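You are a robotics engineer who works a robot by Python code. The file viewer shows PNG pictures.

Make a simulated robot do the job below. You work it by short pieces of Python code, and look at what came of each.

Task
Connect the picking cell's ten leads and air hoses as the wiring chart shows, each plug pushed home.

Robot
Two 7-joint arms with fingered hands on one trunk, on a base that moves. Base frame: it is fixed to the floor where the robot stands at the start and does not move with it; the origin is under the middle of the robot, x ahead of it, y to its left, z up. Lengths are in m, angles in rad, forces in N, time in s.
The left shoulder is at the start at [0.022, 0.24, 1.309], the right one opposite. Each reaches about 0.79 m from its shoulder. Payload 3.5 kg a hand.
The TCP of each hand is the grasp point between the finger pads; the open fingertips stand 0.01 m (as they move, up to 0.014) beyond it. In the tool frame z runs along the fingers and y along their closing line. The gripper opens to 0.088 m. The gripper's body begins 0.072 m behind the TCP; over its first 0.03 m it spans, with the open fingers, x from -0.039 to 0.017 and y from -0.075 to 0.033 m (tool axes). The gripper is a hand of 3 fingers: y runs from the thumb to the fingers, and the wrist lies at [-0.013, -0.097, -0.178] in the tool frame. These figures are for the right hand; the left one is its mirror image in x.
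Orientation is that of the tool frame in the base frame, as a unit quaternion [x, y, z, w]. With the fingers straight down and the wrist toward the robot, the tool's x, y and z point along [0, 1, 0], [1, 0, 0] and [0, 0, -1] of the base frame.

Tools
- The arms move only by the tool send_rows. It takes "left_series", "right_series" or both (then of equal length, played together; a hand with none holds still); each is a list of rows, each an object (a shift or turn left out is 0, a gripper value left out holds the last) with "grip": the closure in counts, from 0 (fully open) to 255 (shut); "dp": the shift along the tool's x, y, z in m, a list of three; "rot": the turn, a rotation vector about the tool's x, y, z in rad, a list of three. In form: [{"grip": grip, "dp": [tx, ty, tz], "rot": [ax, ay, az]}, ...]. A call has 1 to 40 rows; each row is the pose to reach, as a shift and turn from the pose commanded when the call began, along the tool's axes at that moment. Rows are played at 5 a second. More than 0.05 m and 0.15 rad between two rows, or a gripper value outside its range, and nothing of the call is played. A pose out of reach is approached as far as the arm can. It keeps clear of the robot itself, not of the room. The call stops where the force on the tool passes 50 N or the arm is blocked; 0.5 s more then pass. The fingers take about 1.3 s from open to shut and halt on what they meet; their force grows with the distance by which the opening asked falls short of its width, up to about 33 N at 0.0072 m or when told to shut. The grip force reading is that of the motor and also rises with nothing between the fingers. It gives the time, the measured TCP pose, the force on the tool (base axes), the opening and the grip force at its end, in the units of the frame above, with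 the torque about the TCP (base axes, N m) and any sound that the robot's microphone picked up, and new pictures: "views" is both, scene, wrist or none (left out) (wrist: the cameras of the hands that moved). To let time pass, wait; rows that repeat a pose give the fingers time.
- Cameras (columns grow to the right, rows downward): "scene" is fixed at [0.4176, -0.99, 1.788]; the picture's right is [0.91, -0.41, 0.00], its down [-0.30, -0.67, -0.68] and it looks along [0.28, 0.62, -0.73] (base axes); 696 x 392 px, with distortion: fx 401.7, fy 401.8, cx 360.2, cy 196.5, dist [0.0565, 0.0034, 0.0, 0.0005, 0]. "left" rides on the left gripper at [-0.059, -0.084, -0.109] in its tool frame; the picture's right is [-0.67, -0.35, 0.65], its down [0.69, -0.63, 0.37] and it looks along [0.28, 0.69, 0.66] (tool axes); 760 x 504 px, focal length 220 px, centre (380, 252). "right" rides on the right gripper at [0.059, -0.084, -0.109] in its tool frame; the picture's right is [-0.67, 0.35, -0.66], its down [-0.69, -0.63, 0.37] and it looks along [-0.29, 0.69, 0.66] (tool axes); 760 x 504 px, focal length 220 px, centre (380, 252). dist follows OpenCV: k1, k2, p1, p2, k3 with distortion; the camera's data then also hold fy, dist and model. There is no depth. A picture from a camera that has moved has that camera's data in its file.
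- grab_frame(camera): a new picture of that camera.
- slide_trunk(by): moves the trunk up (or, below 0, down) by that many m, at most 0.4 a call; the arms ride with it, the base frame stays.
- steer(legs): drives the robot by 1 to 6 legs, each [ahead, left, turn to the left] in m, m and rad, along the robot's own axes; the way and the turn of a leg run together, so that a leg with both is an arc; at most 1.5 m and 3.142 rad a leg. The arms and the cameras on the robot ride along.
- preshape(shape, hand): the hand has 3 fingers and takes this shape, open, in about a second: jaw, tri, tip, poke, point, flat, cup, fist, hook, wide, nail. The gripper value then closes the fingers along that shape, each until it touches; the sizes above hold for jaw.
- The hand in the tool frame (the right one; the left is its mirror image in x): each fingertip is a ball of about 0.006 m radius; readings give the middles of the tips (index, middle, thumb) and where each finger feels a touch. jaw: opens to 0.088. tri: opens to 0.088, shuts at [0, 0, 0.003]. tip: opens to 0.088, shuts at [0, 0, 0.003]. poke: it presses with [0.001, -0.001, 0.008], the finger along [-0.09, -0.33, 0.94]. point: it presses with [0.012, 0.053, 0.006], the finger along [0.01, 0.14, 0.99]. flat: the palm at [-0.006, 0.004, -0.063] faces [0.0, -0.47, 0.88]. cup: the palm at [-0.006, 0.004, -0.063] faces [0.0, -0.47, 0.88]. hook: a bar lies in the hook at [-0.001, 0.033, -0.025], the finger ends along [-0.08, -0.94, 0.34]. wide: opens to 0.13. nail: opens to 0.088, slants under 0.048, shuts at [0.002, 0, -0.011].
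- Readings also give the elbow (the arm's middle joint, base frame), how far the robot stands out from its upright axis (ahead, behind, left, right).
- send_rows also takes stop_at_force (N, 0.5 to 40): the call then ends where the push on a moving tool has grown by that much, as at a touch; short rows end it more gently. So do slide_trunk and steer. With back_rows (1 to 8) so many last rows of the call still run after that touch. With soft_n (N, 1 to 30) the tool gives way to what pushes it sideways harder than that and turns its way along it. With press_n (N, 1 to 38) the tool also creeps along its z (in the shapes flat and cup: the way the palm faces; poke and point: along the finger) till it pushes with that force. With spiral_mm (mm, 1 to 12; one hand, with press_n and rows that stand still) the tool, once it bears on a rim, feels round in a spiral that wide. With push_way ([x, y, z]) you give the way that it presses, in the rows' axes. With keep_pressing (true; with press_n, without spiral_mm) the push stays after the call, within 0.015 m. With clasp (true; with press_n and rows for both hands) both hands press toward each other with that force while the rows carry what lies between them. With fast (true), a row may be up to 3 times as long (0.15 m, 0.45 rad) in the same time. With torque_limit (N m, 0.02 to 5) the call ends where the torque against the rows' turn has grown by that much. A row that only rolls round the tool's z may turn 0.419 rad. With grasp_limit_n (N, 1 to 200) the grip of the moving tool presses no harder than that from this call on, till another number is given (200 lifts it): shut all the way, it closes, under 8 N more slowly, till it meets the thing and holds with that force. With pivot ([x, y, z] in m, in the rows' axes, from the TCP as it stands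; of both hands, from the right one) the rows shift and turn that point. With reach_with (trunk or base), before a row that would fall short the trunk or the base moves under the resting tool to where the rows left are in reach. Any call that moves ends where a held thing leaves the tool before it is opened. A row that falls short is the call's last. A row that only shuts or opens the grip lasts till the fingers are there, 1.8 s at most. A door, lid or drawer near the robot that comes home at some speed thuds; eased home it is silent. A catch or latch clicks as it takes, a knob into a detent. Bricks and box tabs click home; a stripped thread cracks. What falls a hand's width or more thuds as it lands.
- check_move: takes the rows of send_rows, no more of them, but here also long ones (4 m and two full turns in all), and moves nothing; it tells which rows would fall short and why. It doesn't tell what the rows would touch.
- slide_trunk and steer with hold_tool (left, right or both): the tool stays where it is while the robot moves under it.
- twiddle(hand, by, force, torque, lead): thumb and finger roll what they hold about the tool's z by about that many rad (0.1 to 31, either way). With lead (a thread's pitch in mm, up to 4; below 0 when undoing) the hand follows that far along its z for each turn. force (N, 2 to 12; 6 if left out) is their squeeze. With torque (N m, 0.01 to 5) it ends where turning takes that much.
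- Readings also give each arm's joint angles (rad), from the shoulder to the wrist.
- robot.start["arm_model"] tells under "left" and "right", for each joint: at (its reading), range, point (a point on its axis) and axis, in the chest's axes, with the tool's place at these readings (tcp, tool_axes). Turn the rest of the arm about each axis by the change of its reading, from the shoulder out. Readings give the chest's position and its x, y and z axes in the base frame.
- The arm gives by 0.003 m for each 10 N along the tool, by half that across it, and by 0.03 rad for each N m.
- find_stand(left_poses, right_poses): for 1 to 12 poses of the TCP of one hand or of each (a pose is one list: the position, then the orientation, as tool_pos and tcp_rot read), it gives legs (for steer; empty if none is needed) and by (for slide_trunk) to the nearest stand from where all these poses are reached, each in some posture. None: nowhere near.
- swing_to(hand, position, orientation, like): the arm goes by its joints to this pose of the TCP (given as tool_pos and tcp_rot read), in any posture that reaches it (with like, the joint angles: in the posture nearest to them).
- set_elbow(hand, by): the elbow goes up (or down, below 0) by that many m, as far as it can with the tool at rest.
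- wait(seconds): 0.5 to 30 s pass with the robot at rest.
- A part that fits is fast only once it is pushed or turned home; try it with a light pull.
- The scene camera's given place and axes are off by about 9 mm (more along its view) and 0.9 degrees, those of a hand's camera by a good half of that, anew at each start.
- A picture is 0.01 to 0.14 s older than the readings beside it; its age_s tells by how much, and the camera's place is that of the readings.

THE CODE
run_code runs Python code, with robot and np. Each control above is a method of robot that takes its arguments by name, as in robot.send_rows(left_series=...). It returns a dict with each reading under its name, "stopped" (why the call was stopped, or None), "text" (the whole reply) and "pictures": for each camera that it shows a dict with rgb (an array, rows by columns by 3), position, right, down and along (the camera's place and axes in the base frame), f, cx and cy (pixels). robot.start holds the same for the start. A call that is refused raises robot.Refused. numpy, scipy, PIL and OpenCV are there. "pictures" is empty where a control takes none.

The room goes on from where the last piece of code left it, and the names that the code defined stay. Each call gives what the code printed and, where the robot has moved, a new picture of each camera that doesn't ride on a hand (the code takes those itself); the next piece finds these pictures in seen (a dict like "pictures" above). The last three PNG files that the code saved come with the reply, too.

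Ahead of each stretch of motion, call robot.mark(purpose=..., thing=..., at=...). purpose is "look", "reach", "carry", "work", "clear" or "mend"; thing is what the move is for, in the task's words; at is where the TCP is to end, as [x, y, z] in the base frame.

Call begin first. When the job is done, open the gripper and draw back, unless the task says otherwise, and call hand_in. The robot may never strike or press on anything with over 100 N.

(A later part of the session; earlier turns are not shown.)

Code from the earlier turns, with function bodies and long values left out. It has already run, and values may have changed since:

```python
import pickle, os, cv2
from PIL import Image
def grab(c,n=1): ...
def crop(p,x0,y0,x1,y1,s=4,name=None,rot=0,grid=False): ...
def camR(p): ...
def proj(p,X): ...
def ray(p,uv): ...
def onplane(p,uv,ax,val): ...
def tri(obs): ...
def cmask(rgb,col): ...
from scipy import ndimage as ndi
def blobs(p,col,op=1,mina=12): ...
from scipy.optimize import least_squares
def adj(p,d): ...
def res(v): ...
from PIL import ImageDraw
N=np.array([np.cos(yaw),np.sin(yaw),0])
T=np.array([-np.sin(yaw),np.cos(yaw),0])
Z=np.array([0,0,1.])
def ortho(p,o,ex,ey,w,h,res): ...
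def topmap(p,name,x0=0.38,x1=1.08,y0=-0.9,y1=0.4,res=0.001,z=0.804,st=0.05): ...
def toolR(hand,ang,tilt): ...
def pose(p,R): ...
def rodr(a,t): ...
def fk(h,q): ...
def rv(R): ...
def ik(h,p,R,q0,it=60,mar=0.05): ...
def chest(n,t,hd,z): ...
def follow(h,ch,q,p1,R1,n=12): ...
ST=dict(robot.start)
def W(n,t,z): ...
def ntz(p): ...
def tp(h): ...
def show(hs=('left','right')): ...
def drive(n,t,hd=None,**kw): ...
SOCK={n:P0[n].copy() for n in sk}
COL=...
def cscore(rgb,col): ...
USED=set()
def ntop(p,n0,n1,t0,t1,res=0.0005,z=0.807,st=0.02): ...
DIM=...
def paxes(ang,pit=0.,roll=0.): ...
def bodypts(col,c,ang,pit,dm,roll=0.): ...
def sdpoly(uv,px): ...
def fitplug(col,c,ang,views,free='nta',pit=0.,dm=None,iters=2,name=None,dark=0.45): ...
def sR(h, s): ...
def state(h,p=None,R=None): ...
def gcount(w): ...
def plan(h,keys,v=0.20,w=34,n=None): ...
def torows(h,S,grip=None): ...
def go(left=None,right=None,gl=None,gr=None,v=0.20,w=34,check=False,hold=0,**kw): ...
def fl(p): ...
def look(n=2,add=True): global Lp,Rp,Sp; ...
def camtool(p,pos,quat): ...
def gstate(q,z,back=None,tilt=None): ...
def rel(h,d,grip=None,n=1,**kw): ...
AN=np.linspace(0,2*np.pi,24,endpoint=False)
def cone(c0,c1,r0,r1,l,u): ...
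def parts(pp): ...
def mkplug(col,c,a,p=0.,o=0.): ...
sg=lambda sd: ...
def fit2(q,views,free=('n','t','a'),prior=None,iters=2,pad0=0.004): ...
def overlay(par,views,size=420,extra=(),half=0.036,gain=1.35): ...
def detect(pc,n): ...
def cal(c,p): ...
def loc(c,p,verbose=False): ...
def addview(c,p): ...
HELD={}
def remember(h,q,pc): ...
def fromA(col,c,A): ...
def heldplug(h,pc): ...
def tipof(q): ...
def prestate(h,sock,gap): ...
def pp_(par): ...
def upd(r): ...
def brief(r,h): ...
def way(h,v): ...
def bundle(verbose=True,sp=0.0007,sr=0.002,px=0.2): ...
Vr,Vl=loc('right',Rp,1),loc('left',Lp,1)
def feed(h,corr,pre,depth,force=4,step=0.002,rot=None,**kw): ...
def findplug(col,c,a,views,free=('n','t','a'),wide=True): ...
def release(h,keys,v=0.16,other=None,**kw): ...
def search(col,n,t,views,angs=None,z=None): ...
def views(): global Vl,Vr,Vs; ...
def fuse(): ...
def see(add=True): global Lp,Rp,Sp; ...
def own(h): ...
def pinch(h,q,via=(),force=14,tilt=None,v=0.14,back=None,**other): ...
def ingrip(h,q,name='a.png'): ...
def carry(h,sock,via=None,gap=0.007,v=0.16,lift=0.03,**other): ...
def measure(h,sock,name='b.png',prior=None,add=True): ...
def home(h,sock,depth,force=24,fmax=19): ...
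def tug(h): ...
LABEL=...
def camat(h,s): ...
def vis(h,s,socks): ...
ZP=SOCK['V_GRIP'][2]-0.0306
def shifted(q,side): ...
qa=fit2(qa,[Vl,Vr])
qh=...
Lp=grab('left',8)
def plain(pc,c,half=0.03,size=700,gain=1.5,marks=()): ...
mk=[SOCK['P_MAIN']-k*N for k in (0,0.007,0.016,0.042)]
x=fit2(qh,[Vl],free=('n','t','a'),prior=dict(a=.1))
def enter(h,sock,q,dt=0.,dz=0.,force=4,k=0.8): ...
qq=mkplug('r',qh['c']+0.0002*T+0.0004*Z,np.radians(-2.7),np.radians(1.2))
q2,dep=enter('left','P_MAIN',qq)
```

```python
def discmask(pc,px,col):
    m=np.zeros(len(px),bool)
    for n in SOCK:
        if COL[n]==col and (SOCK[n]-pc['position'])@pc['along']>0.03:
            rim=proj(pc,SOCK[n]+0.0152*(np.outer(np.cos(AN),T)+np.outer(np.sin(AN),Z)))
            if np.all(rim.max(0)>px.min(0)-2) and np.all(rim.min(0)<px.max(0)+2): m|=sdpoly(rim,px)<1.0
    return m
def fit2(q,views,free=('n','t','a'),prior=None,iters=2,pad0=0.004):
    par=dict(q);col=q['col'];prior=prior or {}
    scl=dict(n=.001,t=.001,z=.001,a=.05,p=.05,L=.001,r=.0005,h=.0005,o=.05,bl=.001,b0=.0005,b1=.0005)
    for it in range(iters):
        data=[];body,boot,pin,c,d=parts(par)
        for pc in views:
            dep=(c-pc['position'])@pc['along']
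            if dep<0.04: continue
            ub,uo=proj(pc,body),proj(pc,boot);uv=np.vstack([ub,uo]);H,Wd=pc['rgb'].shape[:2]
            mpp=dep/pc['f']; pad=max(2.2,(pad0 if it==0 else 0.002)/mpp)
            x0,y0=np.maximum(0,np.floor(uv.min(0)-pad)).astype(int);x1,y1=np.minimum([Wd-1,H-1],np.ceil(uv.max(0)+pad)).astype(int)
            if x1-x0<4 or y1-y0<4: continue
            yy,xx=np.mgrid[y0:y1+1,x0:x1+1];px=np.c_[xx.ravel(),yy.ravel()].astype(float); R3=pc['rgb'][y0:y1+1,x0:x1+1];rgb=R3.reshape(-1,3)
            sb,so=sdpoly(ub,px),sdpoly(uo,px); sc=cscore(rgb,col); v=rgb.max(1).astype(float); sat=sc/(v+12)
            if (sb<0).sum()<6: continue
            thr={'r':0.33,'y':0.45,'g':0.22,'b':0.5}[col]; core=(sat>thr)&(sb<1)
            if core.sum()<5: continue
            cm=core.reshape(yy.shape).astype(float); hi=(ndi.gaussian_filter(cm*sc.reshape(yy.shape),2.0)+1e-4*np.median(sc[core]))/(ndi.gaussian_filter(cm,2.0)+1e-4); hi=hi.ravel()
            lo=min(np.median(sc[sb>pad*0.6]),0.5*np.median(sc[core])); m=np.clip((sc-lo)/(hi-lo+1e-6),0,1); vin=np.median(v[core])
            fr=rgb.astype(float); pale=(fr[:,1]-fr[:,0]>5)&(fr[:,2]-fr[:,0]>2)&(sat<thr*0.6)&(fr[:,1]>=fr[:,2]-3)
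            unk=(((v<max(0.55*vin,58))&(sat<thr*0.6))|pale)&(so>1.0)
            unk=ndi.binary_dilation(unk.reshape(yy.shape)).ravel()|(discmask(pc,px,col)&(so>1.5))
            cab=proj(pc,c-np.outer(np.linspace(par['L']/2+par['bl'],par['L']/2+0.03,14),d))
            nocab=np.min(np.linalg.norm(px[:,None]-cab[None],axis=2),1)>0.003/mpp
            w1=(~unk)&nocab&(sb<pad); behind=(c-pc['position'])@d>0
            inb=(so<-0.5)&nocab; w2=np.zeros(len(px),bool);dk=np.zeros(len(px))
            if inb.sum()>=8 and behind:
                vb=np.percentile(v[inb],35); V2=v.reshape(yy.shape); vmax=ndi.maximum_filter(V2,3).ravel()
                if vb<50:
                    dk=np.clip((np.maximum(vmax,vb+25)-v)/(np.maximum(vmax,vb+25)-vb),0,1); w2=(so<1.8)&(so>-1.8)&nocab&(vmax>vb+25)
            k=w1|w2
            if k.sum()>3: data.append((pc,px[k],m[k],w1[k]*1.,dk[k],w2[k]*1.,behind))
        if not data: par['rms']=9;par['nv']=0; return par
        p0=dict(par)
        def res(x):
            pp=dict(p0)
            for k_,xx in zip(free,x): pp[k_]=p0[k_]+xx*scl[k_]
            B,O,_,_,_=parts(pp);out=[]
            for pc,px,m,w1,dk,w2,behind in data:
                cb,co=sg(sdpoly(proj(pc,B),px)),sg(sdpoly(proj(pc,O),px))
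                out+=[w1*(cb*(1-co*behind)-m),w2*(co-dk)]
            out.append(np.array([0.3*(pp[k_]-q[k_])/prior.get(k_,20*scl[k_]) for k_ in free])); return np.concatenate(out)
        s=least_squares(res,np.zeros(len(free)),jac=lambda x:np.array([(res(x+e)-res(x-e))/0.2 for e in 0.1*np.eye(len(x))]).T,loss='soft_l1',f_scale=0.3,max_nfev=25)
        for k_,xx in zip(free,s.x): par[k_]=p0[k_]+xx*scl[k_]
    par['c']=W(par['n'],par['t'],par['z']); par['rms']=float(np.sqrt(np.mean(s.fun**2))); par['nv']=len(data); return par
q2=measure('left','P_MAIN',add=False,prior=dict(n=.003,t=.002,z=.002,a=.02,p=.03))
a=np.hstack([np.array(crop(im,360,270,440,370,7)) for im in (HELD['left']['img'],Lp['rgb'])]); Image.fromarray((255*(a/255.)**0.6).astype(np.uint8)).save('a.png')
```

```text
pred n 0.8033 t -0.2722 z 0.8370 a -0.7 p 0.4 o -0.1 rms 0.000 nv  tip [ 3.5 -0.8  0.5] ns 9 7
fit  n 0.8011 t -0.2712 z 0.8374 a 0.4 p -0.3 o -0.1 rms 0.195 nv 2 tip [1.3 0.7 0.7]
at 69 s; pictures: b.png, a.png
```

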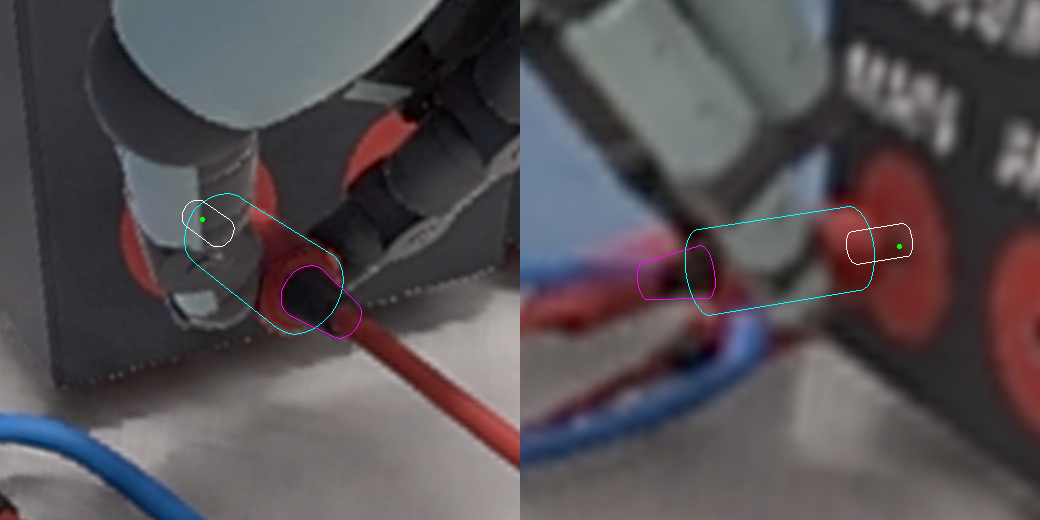

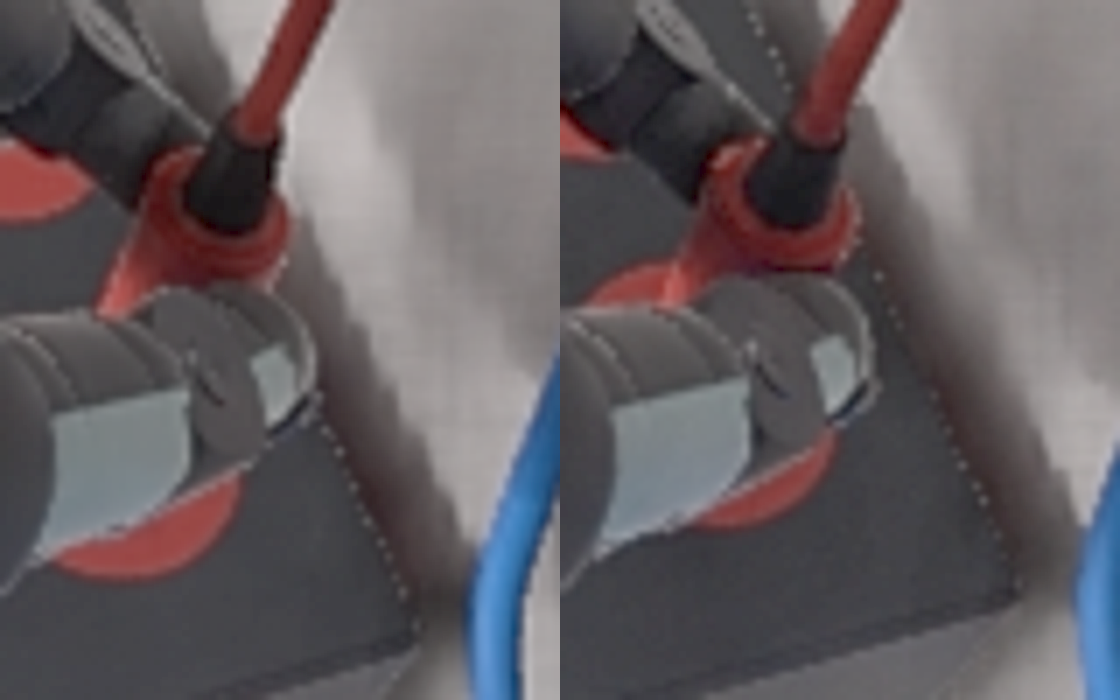

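```python
q3,hd=home('left','P_MAIN',0.0022)
```

```text
pushed 0.0148 [-8.8 -2.   0.1] 23.9 stopped in row 8 (left hand): the force on the tool changed by as much as was asked; the commanded pose now lies on the row's line, as far along as the tool got HEARD None
pred n 0.8098 t -0.2740 z 0.8374 a -0.9 p 0.4 o -0.1 rms 0.000 nv  tip [10.  -2.7  1. ] ns 11 7
fit  n 0.8037 t -0.2752 z 0.8365 a -0.1 p -5.3 o -0.1 rms 0.192 nv 2 tip [ 3.8 -3.5 -2.2]
at 71 s; pictures: scene, c.png
```

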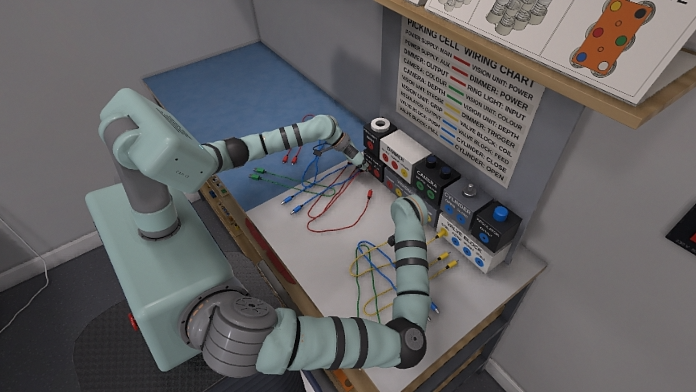

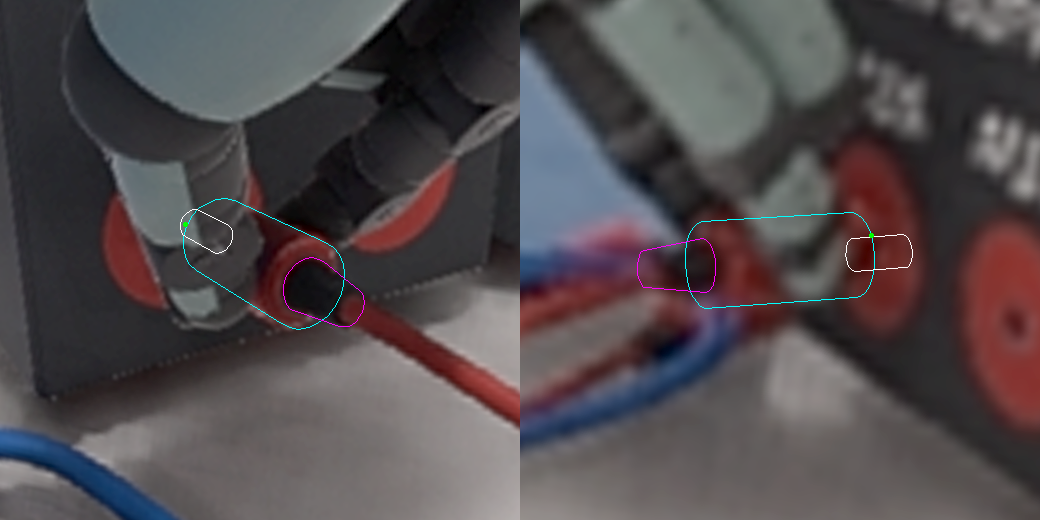

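```python
print(ST['left_fingertips'],ST.get('left_touch'),state('left').round(4),ST['left_ft_torque'])
Rp=grab('right',8);Lp=grab('left',8);Sp=grab('scene',8);views()
mk=[SOCK['P_MAIN']-k*N for k in (0,0.009,0.027,0.035,0.045)]
c=SOCK['P_MAIN']-0.02*N
Image.fromarray(np.hstack([plain(Vl,c,marks=mk,gain=1.9),plain(Vr,c,marks=mk,gain=1.7)])).save('a.png')
for fr in (('n','t','z','a','p'),):
  for a0 in (-5,0,5):
    x=fit2(mkplug('r',SOCK['P_MAIN']-0.021*N,np.radians(a0)),[Vl,Vr],free=fr,prior=dict(n=.006,t=.004,z=.004,a=.2,p=.2),iters=4); print(pp_(x),(1000*ntz(tipof(x)-SOCK['P_MAIN'])).round(1))
overlay(x,[Vl,Vr],size=700,half=0.03,gain=1.8,extra=[SOCK['P_MAIN']]).save('b.png')
```

```text
[[-0.0009, 0.0105, 0.0037], [0.0072, -0.0016, -0.0494], [-0.0039, -0.0092, 0.0005]] [[-0.0013, 0.007, 0.0027], None, [-0.004, -0.0059, 0.0007]] [ 0.8032 -0.273   0.8424  4.1874 -0.193  31.048 ] [-0.04, 0.0, -0.08]
n 0.8035 t -0.2763 z 0.8359 a -4.5 p -7.4 o 0.0 rms 0.221 nv 2 [ 3.5 -6.3 -3.5]
n 0.8037 t -0.2756 z 0.8362 a -1.5 p -6.4 o 0.0 rms 0.187 nv 2 [ 3.8 -4.4 -2.9]
n 0.8037 t -0.2754 z 0.8363 a -1.2 p -6.3 o 0.0 rms 0.187 nv 2 [ 3.8 -4.2 -2.8]
at 71 s; pictures: a.png, b.png
```

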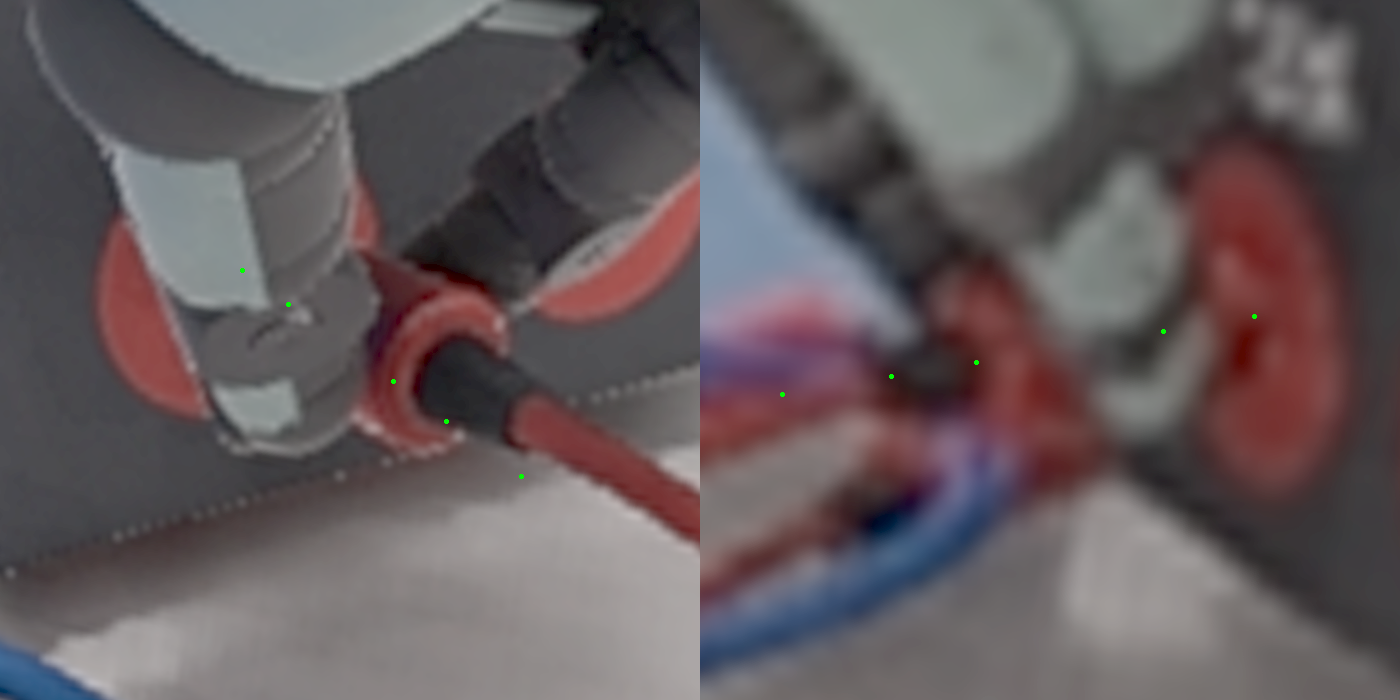

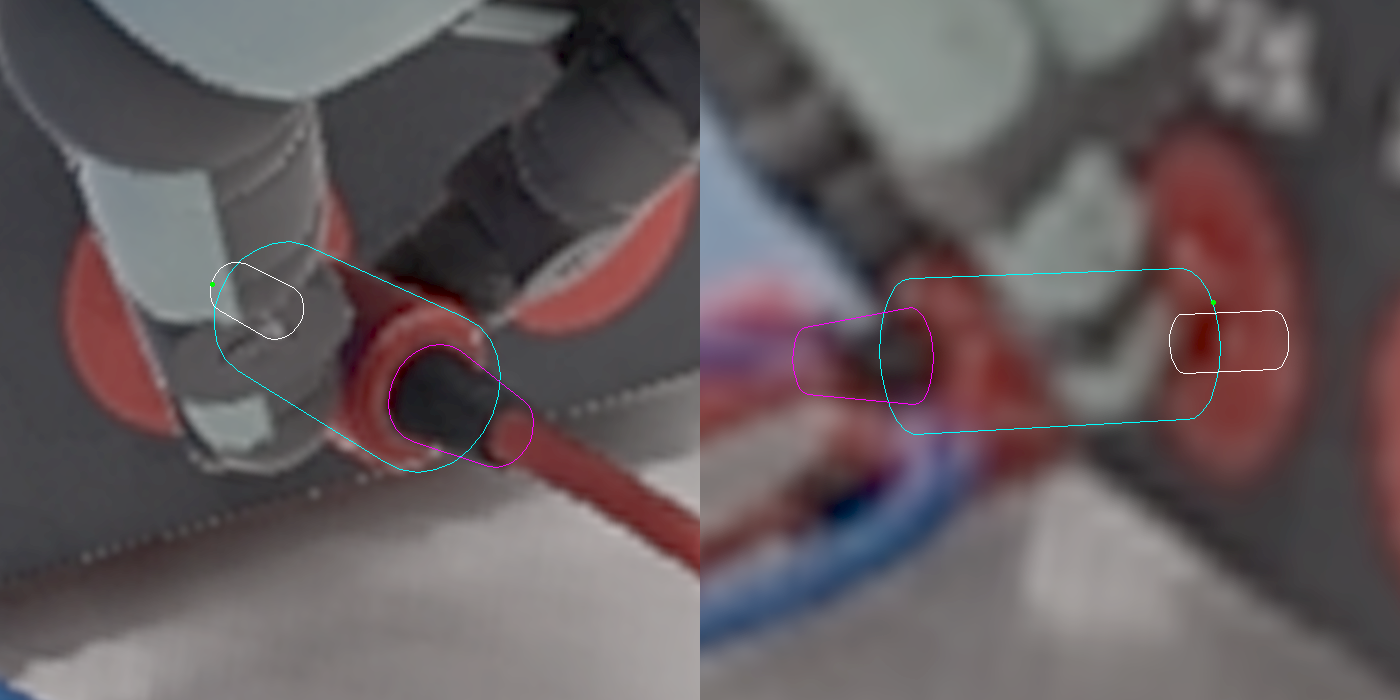

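```python
robot.mark(purpose='work',thing='red lead plug into POWER SUPPLY: MAIN',at=fl(SOCK['P_MAIN']-0.015*N))
r=rel('left',[-0.002,0.0028,-0.0012],n=3); print(ntz(ST['left_ft_force']).round(1),ST['left_fingertips'],r.get('heard'))
see(add=False); print(state('left').round(4))
Image.fromarray(np.hstack([plain(Vl,c,marks=mk,gain=1.9),plain(Vr,c,marks=mk,gain=1.7)])).save('a.png')
```

```text
[-6.1 -4.6  0.2] [[-0.0009, 0.0098, 0.0038], [0.0072, -0.0016, -0.0494], [-0.0027, -0.0092, 0.0008]] None
[ 0.8025 -0.2716  0.8423  4.4142 -0.2143 31.0225]
at 72 s; pictures: scene, a.png
```

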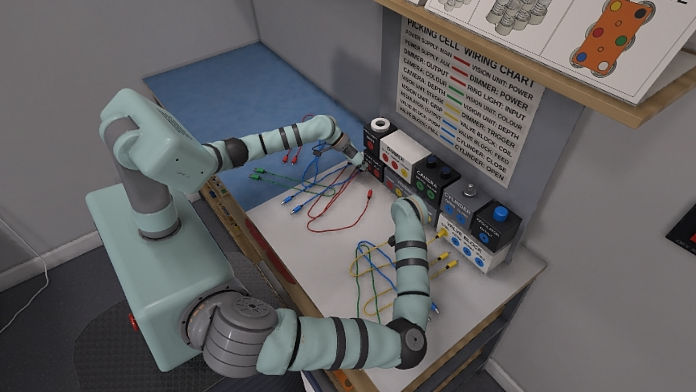

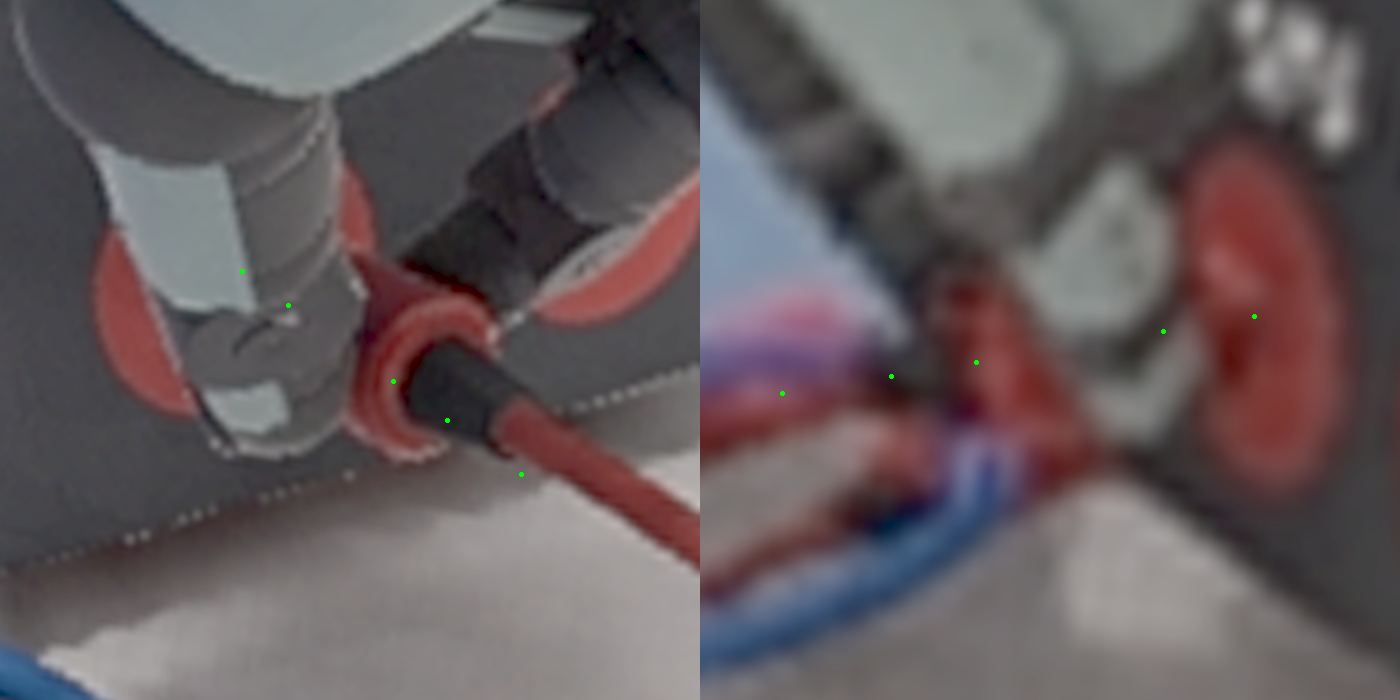

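```python
def rel2(h,d,w=(0,0,0),n=2,grip=None,**kw):
    p,R=tp(h); dw=W(*d); ww=W(*np.radians(w)); rows=[]
    for i in range(n):
        row={'dp':[float(x) for x in R.T@dw*(i+1)/n],'rot':[float(x) for x in R.T@ww*(i+1)/n]}
        if grip is not None: row['grip']=int(grip)
        rows.append(row)
    r=upd(robot.send_rows(**{h+'_series':rows},**kw)); print('F',ntz(ST[h+'_ft_force']).round(1),'M',ntz(ST[h+'_ft_torque']).round(2),'gf',ST[h+'_gripper_force'],ST[h+'_fingertips'][::2],(r['stopped'] or '')[:60],'HEARD',r.get('heard')); return r
r=rel2('left',[0,0,-0.0013],w=(0,0,-7),n=3)
see(add=False); print(state('left').round(4))
Image.fromarray(np.hstack([plain(Vl,c,marks=mk,gain=1.9),plain(Vr,c,marks=mk,gain=1.7)])).save('a.png')
```

```text
F [-4.9 -2.4  0.5] M [-0.02 -0.04 -0.09] gf 24.7 [[-0.0012, 0.0101, 0.003], [-0.0044, -0.0091, 0.0006]]  HEARD None
[ 8.02500e-01 -2.69900e-01  8.40900e-01 -2.44140e+00 -7.10000e-03
  3.13141e+01]
at 73 s; pictures: scene, a.png
```

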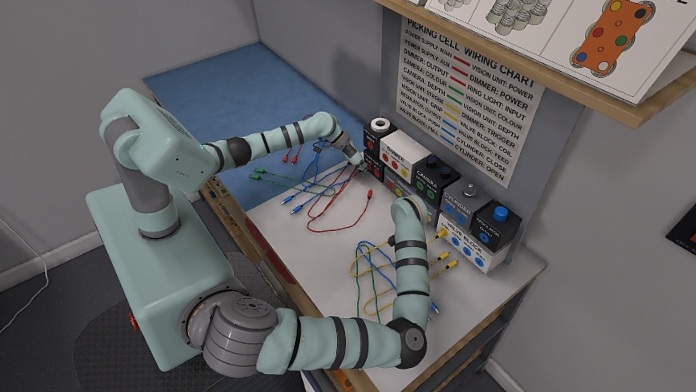

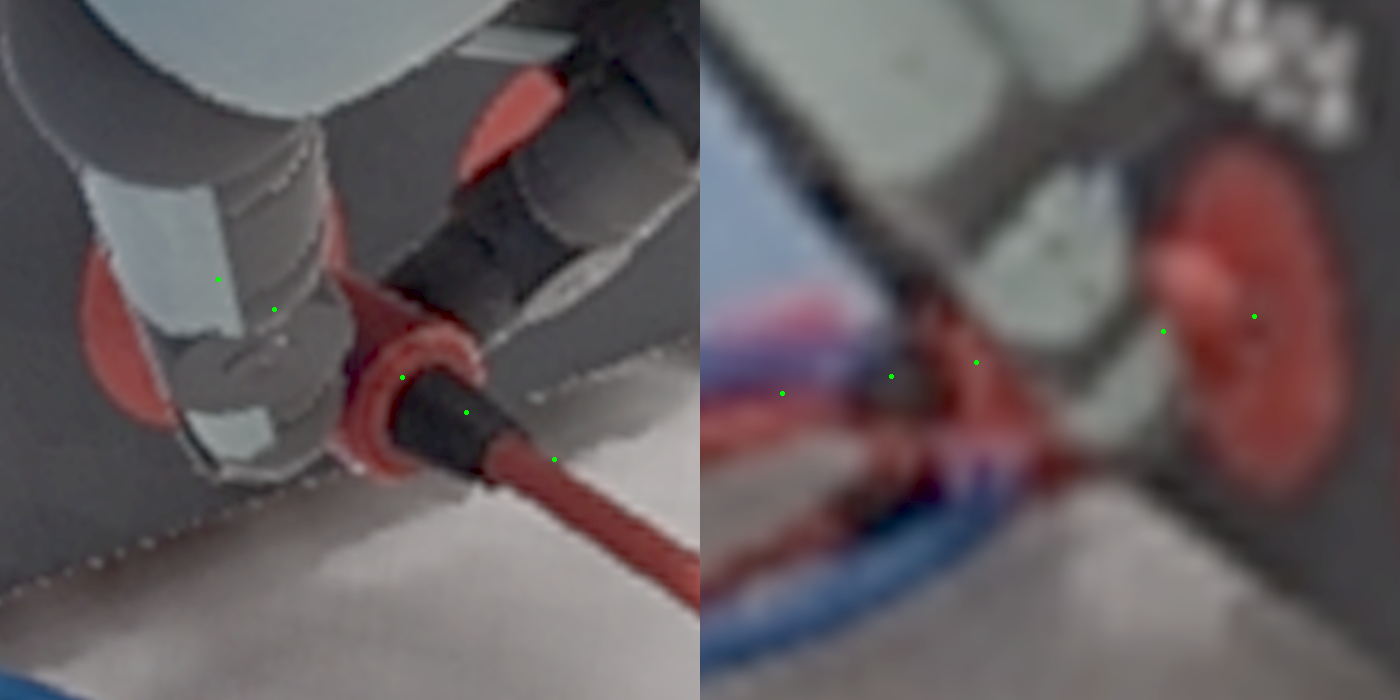

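```python
r=rel2('left',[0.001,-0.0012,0.0003],n=1)
r=rel2('left',[0.008,-0.0003,-0.0008],n=6,stop_at_force=12)
see(add=False); np.set_printoptions(suppress=True); print(state('left').round(4))
Image.fromarray(np.hstack([plain(Vl,c,marks=mk,gain=1.9),plain(Vr,c,marks=mk,gain=1.7)])).save('a.png')
```

```text
F [-4.8 -1.9  1.4] M [-0.02  0.02 -0.03] gf 24.2 [[-0.0012, 0.0101, 0.003], [-0.0044, -0.0091, 0.0006]]  HEARD None
F [-7.3 -3.2  2.4] M [-0.03 -0.   -0.08] gf 23.9 [[-0.0012, 0.0101, 0.003], [-0.0077, -0.0086, 0.0008]] stopped in row 6 (left hand): the force on the tool changed  HEARD None
[ 0.8065 -0.2719  0.8413 -2.9119  0.058  31.1122]
at 75 s; pictures: scene, a.png
```

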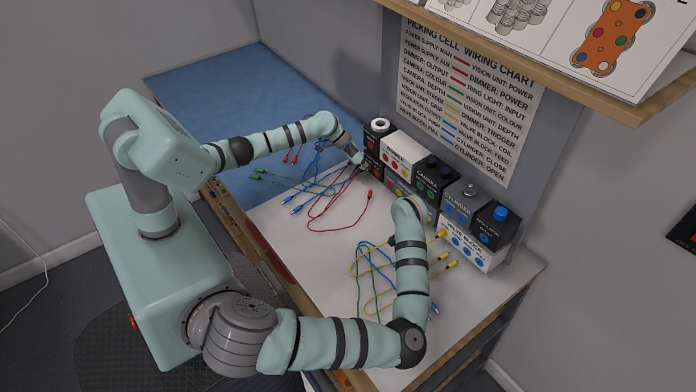

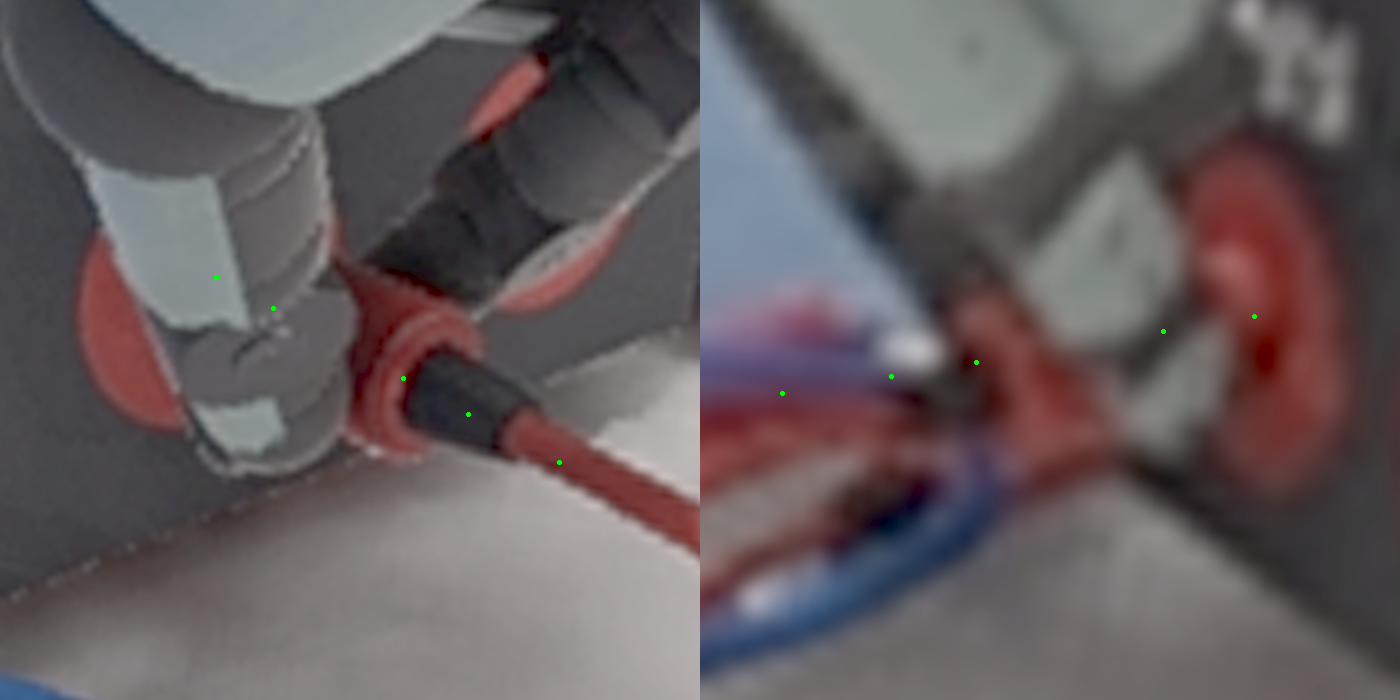

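```python
r=rel2('left',[0.006,0,-0.0003],w=(0,0,-2),n=5,stop_at_force=16)
see(add=False); print(state('left').round(4))
Image.fromarray(np.hstack([plain(Vl,c,marks=mk,gain=1.9),plain(Vr,c,marks=mk,gain=1.7)])).save('a.png')
```

```text
F [-16.   -2.3   4.3] M [ 0.05  0.02 -0.11] gf 23.4 [[-0.0012, 0.0101, 0.003], [-0.0077, -0.0086, 0.0008]]  HEARD snap
[ 0.8094 -0.2715  0.8413 -4.7403 -0.0217 30.9109]
at 77 s; pictures: scene, a.png
```

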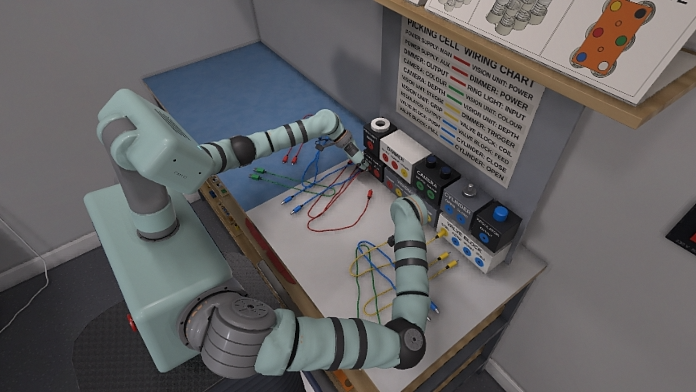

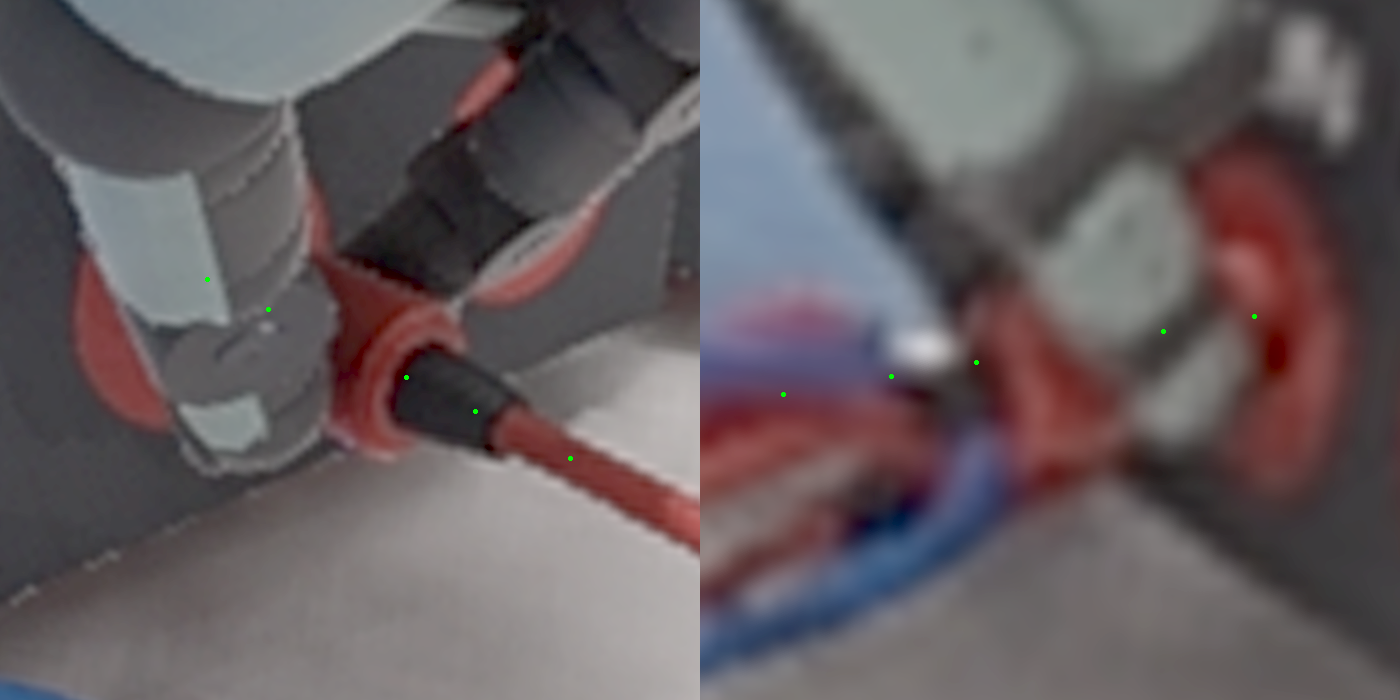

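```python
def cands(pc,col,mina=8):
    out=[]
    for u,v,a in blobs(pc,col,mina=mina):
        d=ray(pc,(u,v))[0]
        if d[2]>-0.05: continue
        X=onplane(pc,(u,v),2,ZP)[0]; x=ntz(X); mpp=((X-pc['position'])@pc['along'])/pc['f']
        if 0.38<x[0]<0.818 and 1.0e-4<a*mpp*mpp<1.2e-3: out.append((x[:2].round(3).tolist(),round(a*mpp*mpp*1e6)))
    return out
print(cands(Vs,'r'),cands(Vr,'r'),cands(Vl,'r'))
Image.fromarray(Rp['rgb']).save('b.png')
c0=cands(Vs,'r'); n,t=min([x[0] for x in c0],key=lambda x:np.hypot(x[0]-0.72,x[1]+0.38))
q=search('r',n,t,[Vr,Vs]); print(pp_(q)); overlay(q,[Vr,Vs]).save('a.png')
```

```text
[([0.634, -0.028], 224), ([0.657, -0.052], 222), ([0.764, -0.353], 276), ([0.391, -0.416], 188), ([0.388, -0.458], 470)] [([0.609, -0.418], 251), ([0.6, -0.324], 124), ([0.631, -0.025], 332), ([0.653, -0.05], 289), ([0.689, -0.282], 613), ([0.795, -0.21], 126), ([0.764, -0.353], 236)] [([0.706, -0.314], 650), ([0.705, -0.226], 403), ([0.674, -0.4], 111), ([0.696, -0.271], 174), ([0.728, -0.379], 120), ([0.76, -0.355], 348), ([0.761, -0.242], 215), ([0.81, -0.186], 421)]
n 0.7613 t -0.3553 z 0.8060 a 42.0 p 0.0 o 0.0 rms 0.116 nv 2
at 77 s; pictures: b.png, a.png
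```

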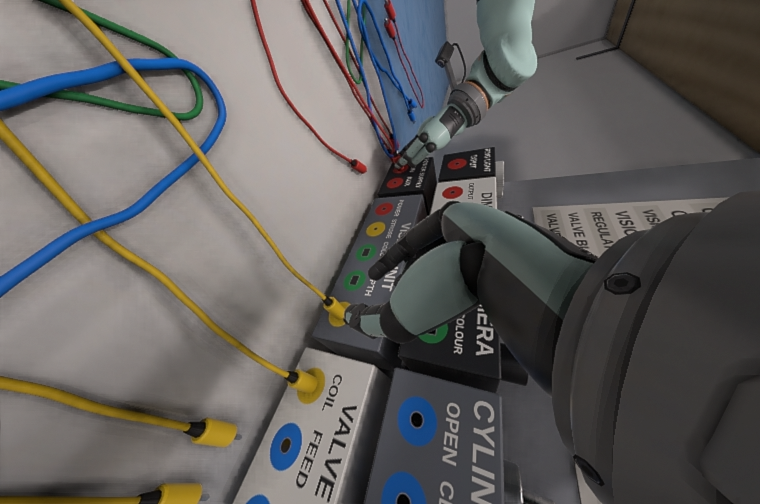

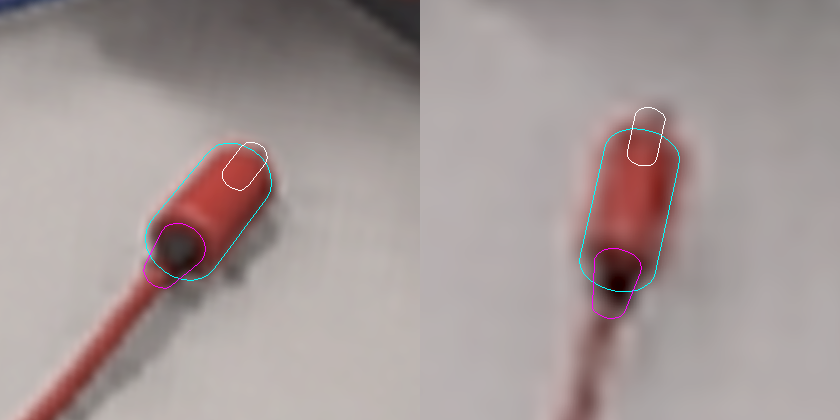

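```python
tug('left'); USED.add('P_MAIN'); BACK=0.008
robot.mark(purpose='clear',thing='red lead plug in POWER SUPPLY: MAIN',at=fl(W(*gstate(q,0.85,back=0.016)[:3])))
r=release('left',[[0.765,-0.31,0.875,18,0,32],gstate(q,0.848,back=0.016)],v=0.13); see()
q=findplug('r',q['c'],q['a'],[Vl,Vr]); print(pp_(q))
def fetch(h,q,sock,side=0.,via=None,lift=0.03,v=0.15,tilt=None,name='lead',back=None):
    robot.mark(purpose='reach',thing=name+' plug',at=fl(q['c']))
    if q['rms']>0.2 or not pinch(h,shifted(q,side),tilt=tilt,back=back): print('NOT PICKED'); return None
    q1=ingrip(h,q)
    robot.mark(purpose='carry',thing=name+' plug to '+LABEL[sock],at=fl(SOCK[sock]-0.035*N))
    r=carry(h,sock,lift=lift,v=v,via=via); return measure(h,sock)
qh=fetch('left',q,'V_POW',lift=0.02,v=0.1,name='red lead')
```

```text
pull [-0.2 -1.6  3.1] None
n 0.7613 t -0.3553 z 0.8060 a 40.0 p 0.0 o 0.0 rms 0.092 nv 2
down [ 0.7561 -0.3604  0.8113 40.0125  0.268  31.988 ] [1.  1.  0.1] None
pressed [ 0.7559 -0.36    0.81   40.0125  0.268  31.988 ] [1.  0.6 3.7] [[-0.0028, 0.0206, 0.0093], None, [-0.0025, -0.0213, 0.0104]]
shut 0.006 14.3 [[0.0, 0.0094, 0.0039], [0.0068, -0.0031, -0.0401], [0.0006, -0.0116, 0.0022]] [[-0.0015, 0.0097, 0.0078], None, [-0.0001, -0.0071, 0.0033]] None
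in grip n 0.7611 t -0.3565 z 0.8060 a 38.5 p 0.0 o 0.0 rms 0.170 nv 2 tool [ 0.0039 -0.0002  0.0079]
carried [ 0.7867 -0.3845  0.8395  1.918   0.0548 31.8343] [1.1 0.1 0.1] 0.0073 6.0 None None
pred n 0.7932 t -0.3833 z 0.8350 a 0.4 p -0.1 o -0.0 rms 0.000 nv  tip [-6.3  1.3 -1.7] ns 7 5
fit  n 0.7939 t -0.3830 z 0.8351 a 1.5 p 3.1 o -0.0 rms 0.176 nv 2 tip [-5.6  2.  -0.4]
at 88 s; pictures: scene, a.png, b.png
```

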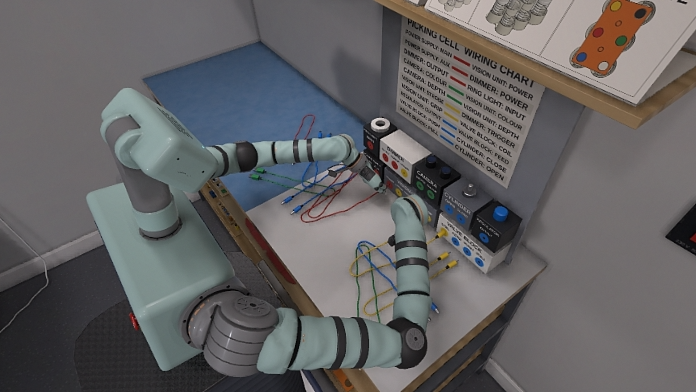

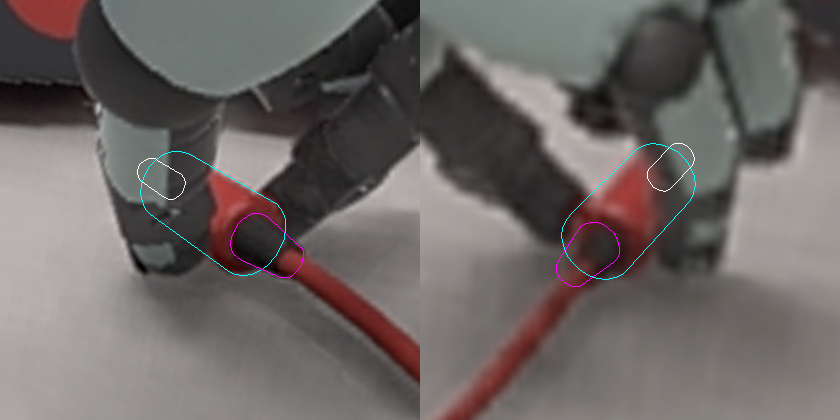

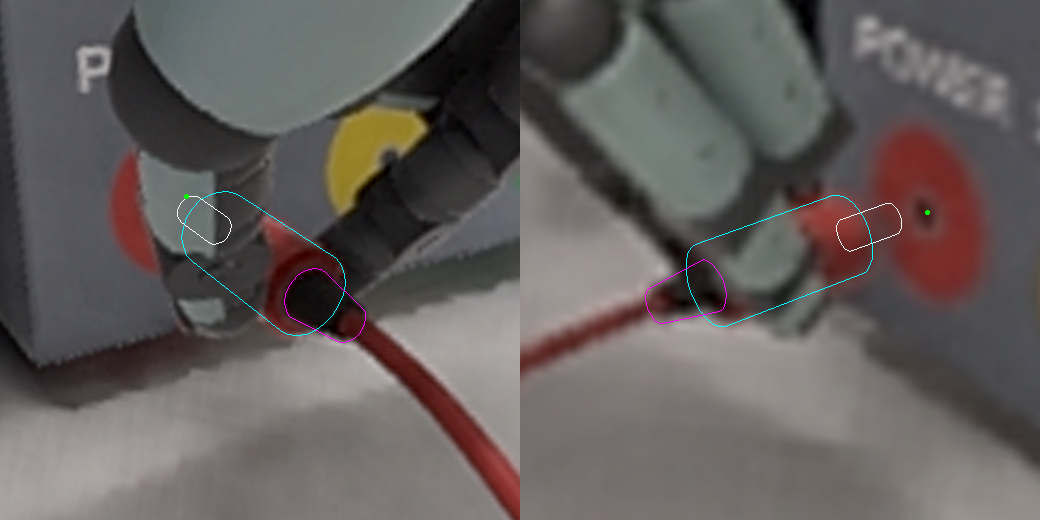

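```python
def axisview(h,sock,name='a.png',n=6,ks=(0,0.007,0.016,0.027,0.042)):
    global Rp,Lp
    Rp=grab('right',n);Lp=grab('left',n);views(); o,t=own(h)
    mk=[SOCK[sock]-k*N for k in ks]; c=SOCK[sock]-0.02*N
    Image.fromarray(np.hstack([plain(o,c,marks=mk,gain=1.7,size=600),plain(t,c,marks=mk,gain=1.5,size=600)])).save(name)
axisview('left','V_POW',ks=(0,0.006,0.015,0.041)); print(ST['left_fingertips'],ST.get('left_touch'))
```

```text
[[-0.0003, 0.0096, 0.0028], [0.0069, -0.0021, -0.0493], [0.0003, -0.012, 0.0022]] [[0.0005, 0.006, 0.0036], None, [-0.0002, -0.0076, 0.0023]]
at 88 s; pictures: a.png
```

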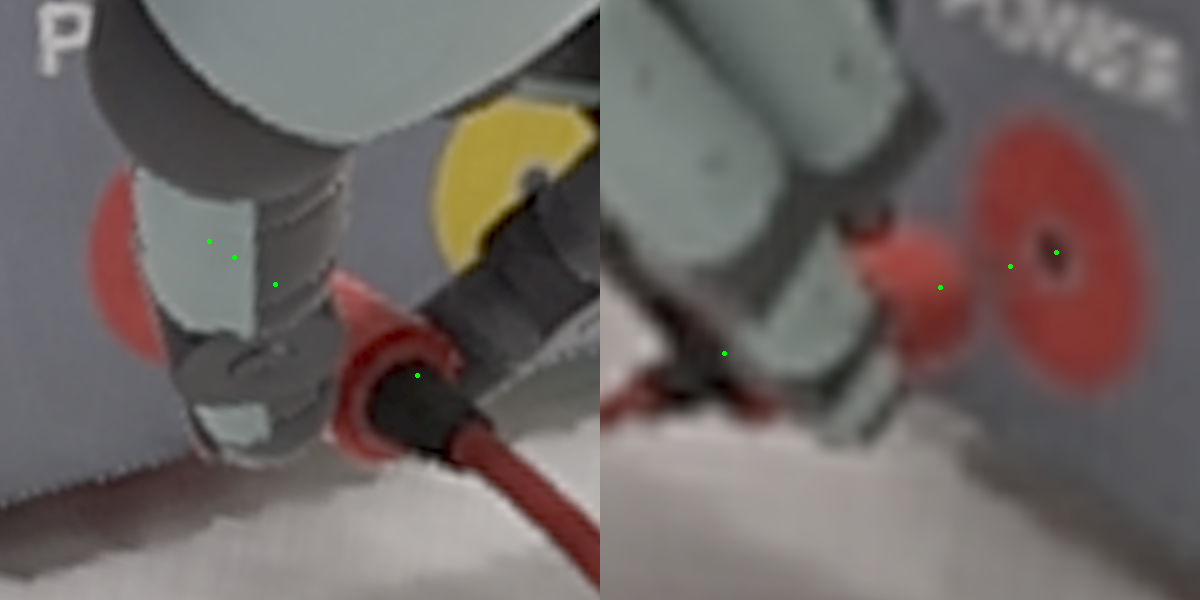

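```python
def home(h,sock,depth,force=24,fmax=24,kc=None):
    D=DIM[HELD[h]['col']]; f0=max(0,-ntz(ST[h+'_ft_force'])[0]); sgn=1 if h=='left' else -1; kc=(1 if h=='left' else 0.5) if kc is None else kc
    dist=D['pin']-depth+0.0005*(17-f0)+0.002; n=int(np.ceil(dist/0.002)); p,R=tp(h); rows=[]
    for i in range(1,n+1):
        u=min(1,i/3); w=min(1,i/(0.7*n))
        rows.append({'grip':255,'dp':[float(x) for x in R.T@W(dist*i/n,sgn*kc*0.0014*u,-0.001*w)],'rot':[float(x) for x in R.T@Z*(-sgn*kc*np.radians(6)*w)]})
    r=upd(robot.send_rows(**{h+'_series':rows},grasp_limit_n=force,stop_at_force=fmax-f0)); print('pushed',round(dist,4),ntz(ST[h+'_ft_force']).round(1),ST[h+'_gripper_force'],ST[h+'_fingertips'][::2],(r['stopped'] or '')[:20],'HEARD',r.get('heard'))
    see(add=False); o,t=own(h); q=fit2(mkplug(HELD[h]['col'],SOCK[sock]-0.0145*N,0.),[o,t],free=('n','t','z'),prior=dict(n=.006,t=.001,z=.001),iters=3); print('seat',(1000*ntz(q['c']-SOCK[sock])).round(1),round(q['rms'],3))
    mk=[SOCK[sock]-k*N for k in (0,0.027,0.037)]; c=SOCK[sock]-0.02*N
    Image.fromarray(np.hstack([plain(o,c,marks=mk,gain=1.7,size=450),plain(t,c,marks=mk,gain=1.5,size=450)])).save('c.png')
    return q,r.get('heard')
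def blend(h,q,w=0.5):
    q0=heldplug(h,own(h)[0]); return mkplug(q['col'],w*q['c']+(1-w)*q0['c'],w*q['a']+(1-w)*q0['a'],w*q['p']+(1-w)*q0['p'],q0['o'])
def plugin(h,sock,q,**kw):
    q2,dep=enter(h,sock,q,**kw); dp=(tipof(heldplug(h,own(h)[0]))-SOCK[sock])@N
    if max(dep,dp-0.001)>0.0015: return home(h,sock,max(dep,dp-0.001))
    print('NOT ENTERED'); return q2,None
q3,hd=plugin('left','V_POW',blend('left',qh))
```

```text
fed [0.7 1.3 0.6] stopped in row 7 (le None
pred n 0.8027 t -0.3838 z 0.8356 a 0.1 p 0.4 o 0.1 rms 0.000 nv  tip [ 3.2  0.6 -0.8] ns 5 5
fit  n 0.8014 t -0.3844 z 0.8351 a -0.7 p 4.1 o 0.1 rms 0.201 nv 2 tip [ 1.9 -0.2  0.1]
pushed 0.0173 [-18.    0.    4.3] 24.5 [[-0.0009, 0.0103, 0.0033], [-0.0061, -0.0093, 0.0009]]  HEARD snap
seat [-14.4  -1.8  -0.7] 0.139
at 92 s; pictures: scene, b.png, c.png
```

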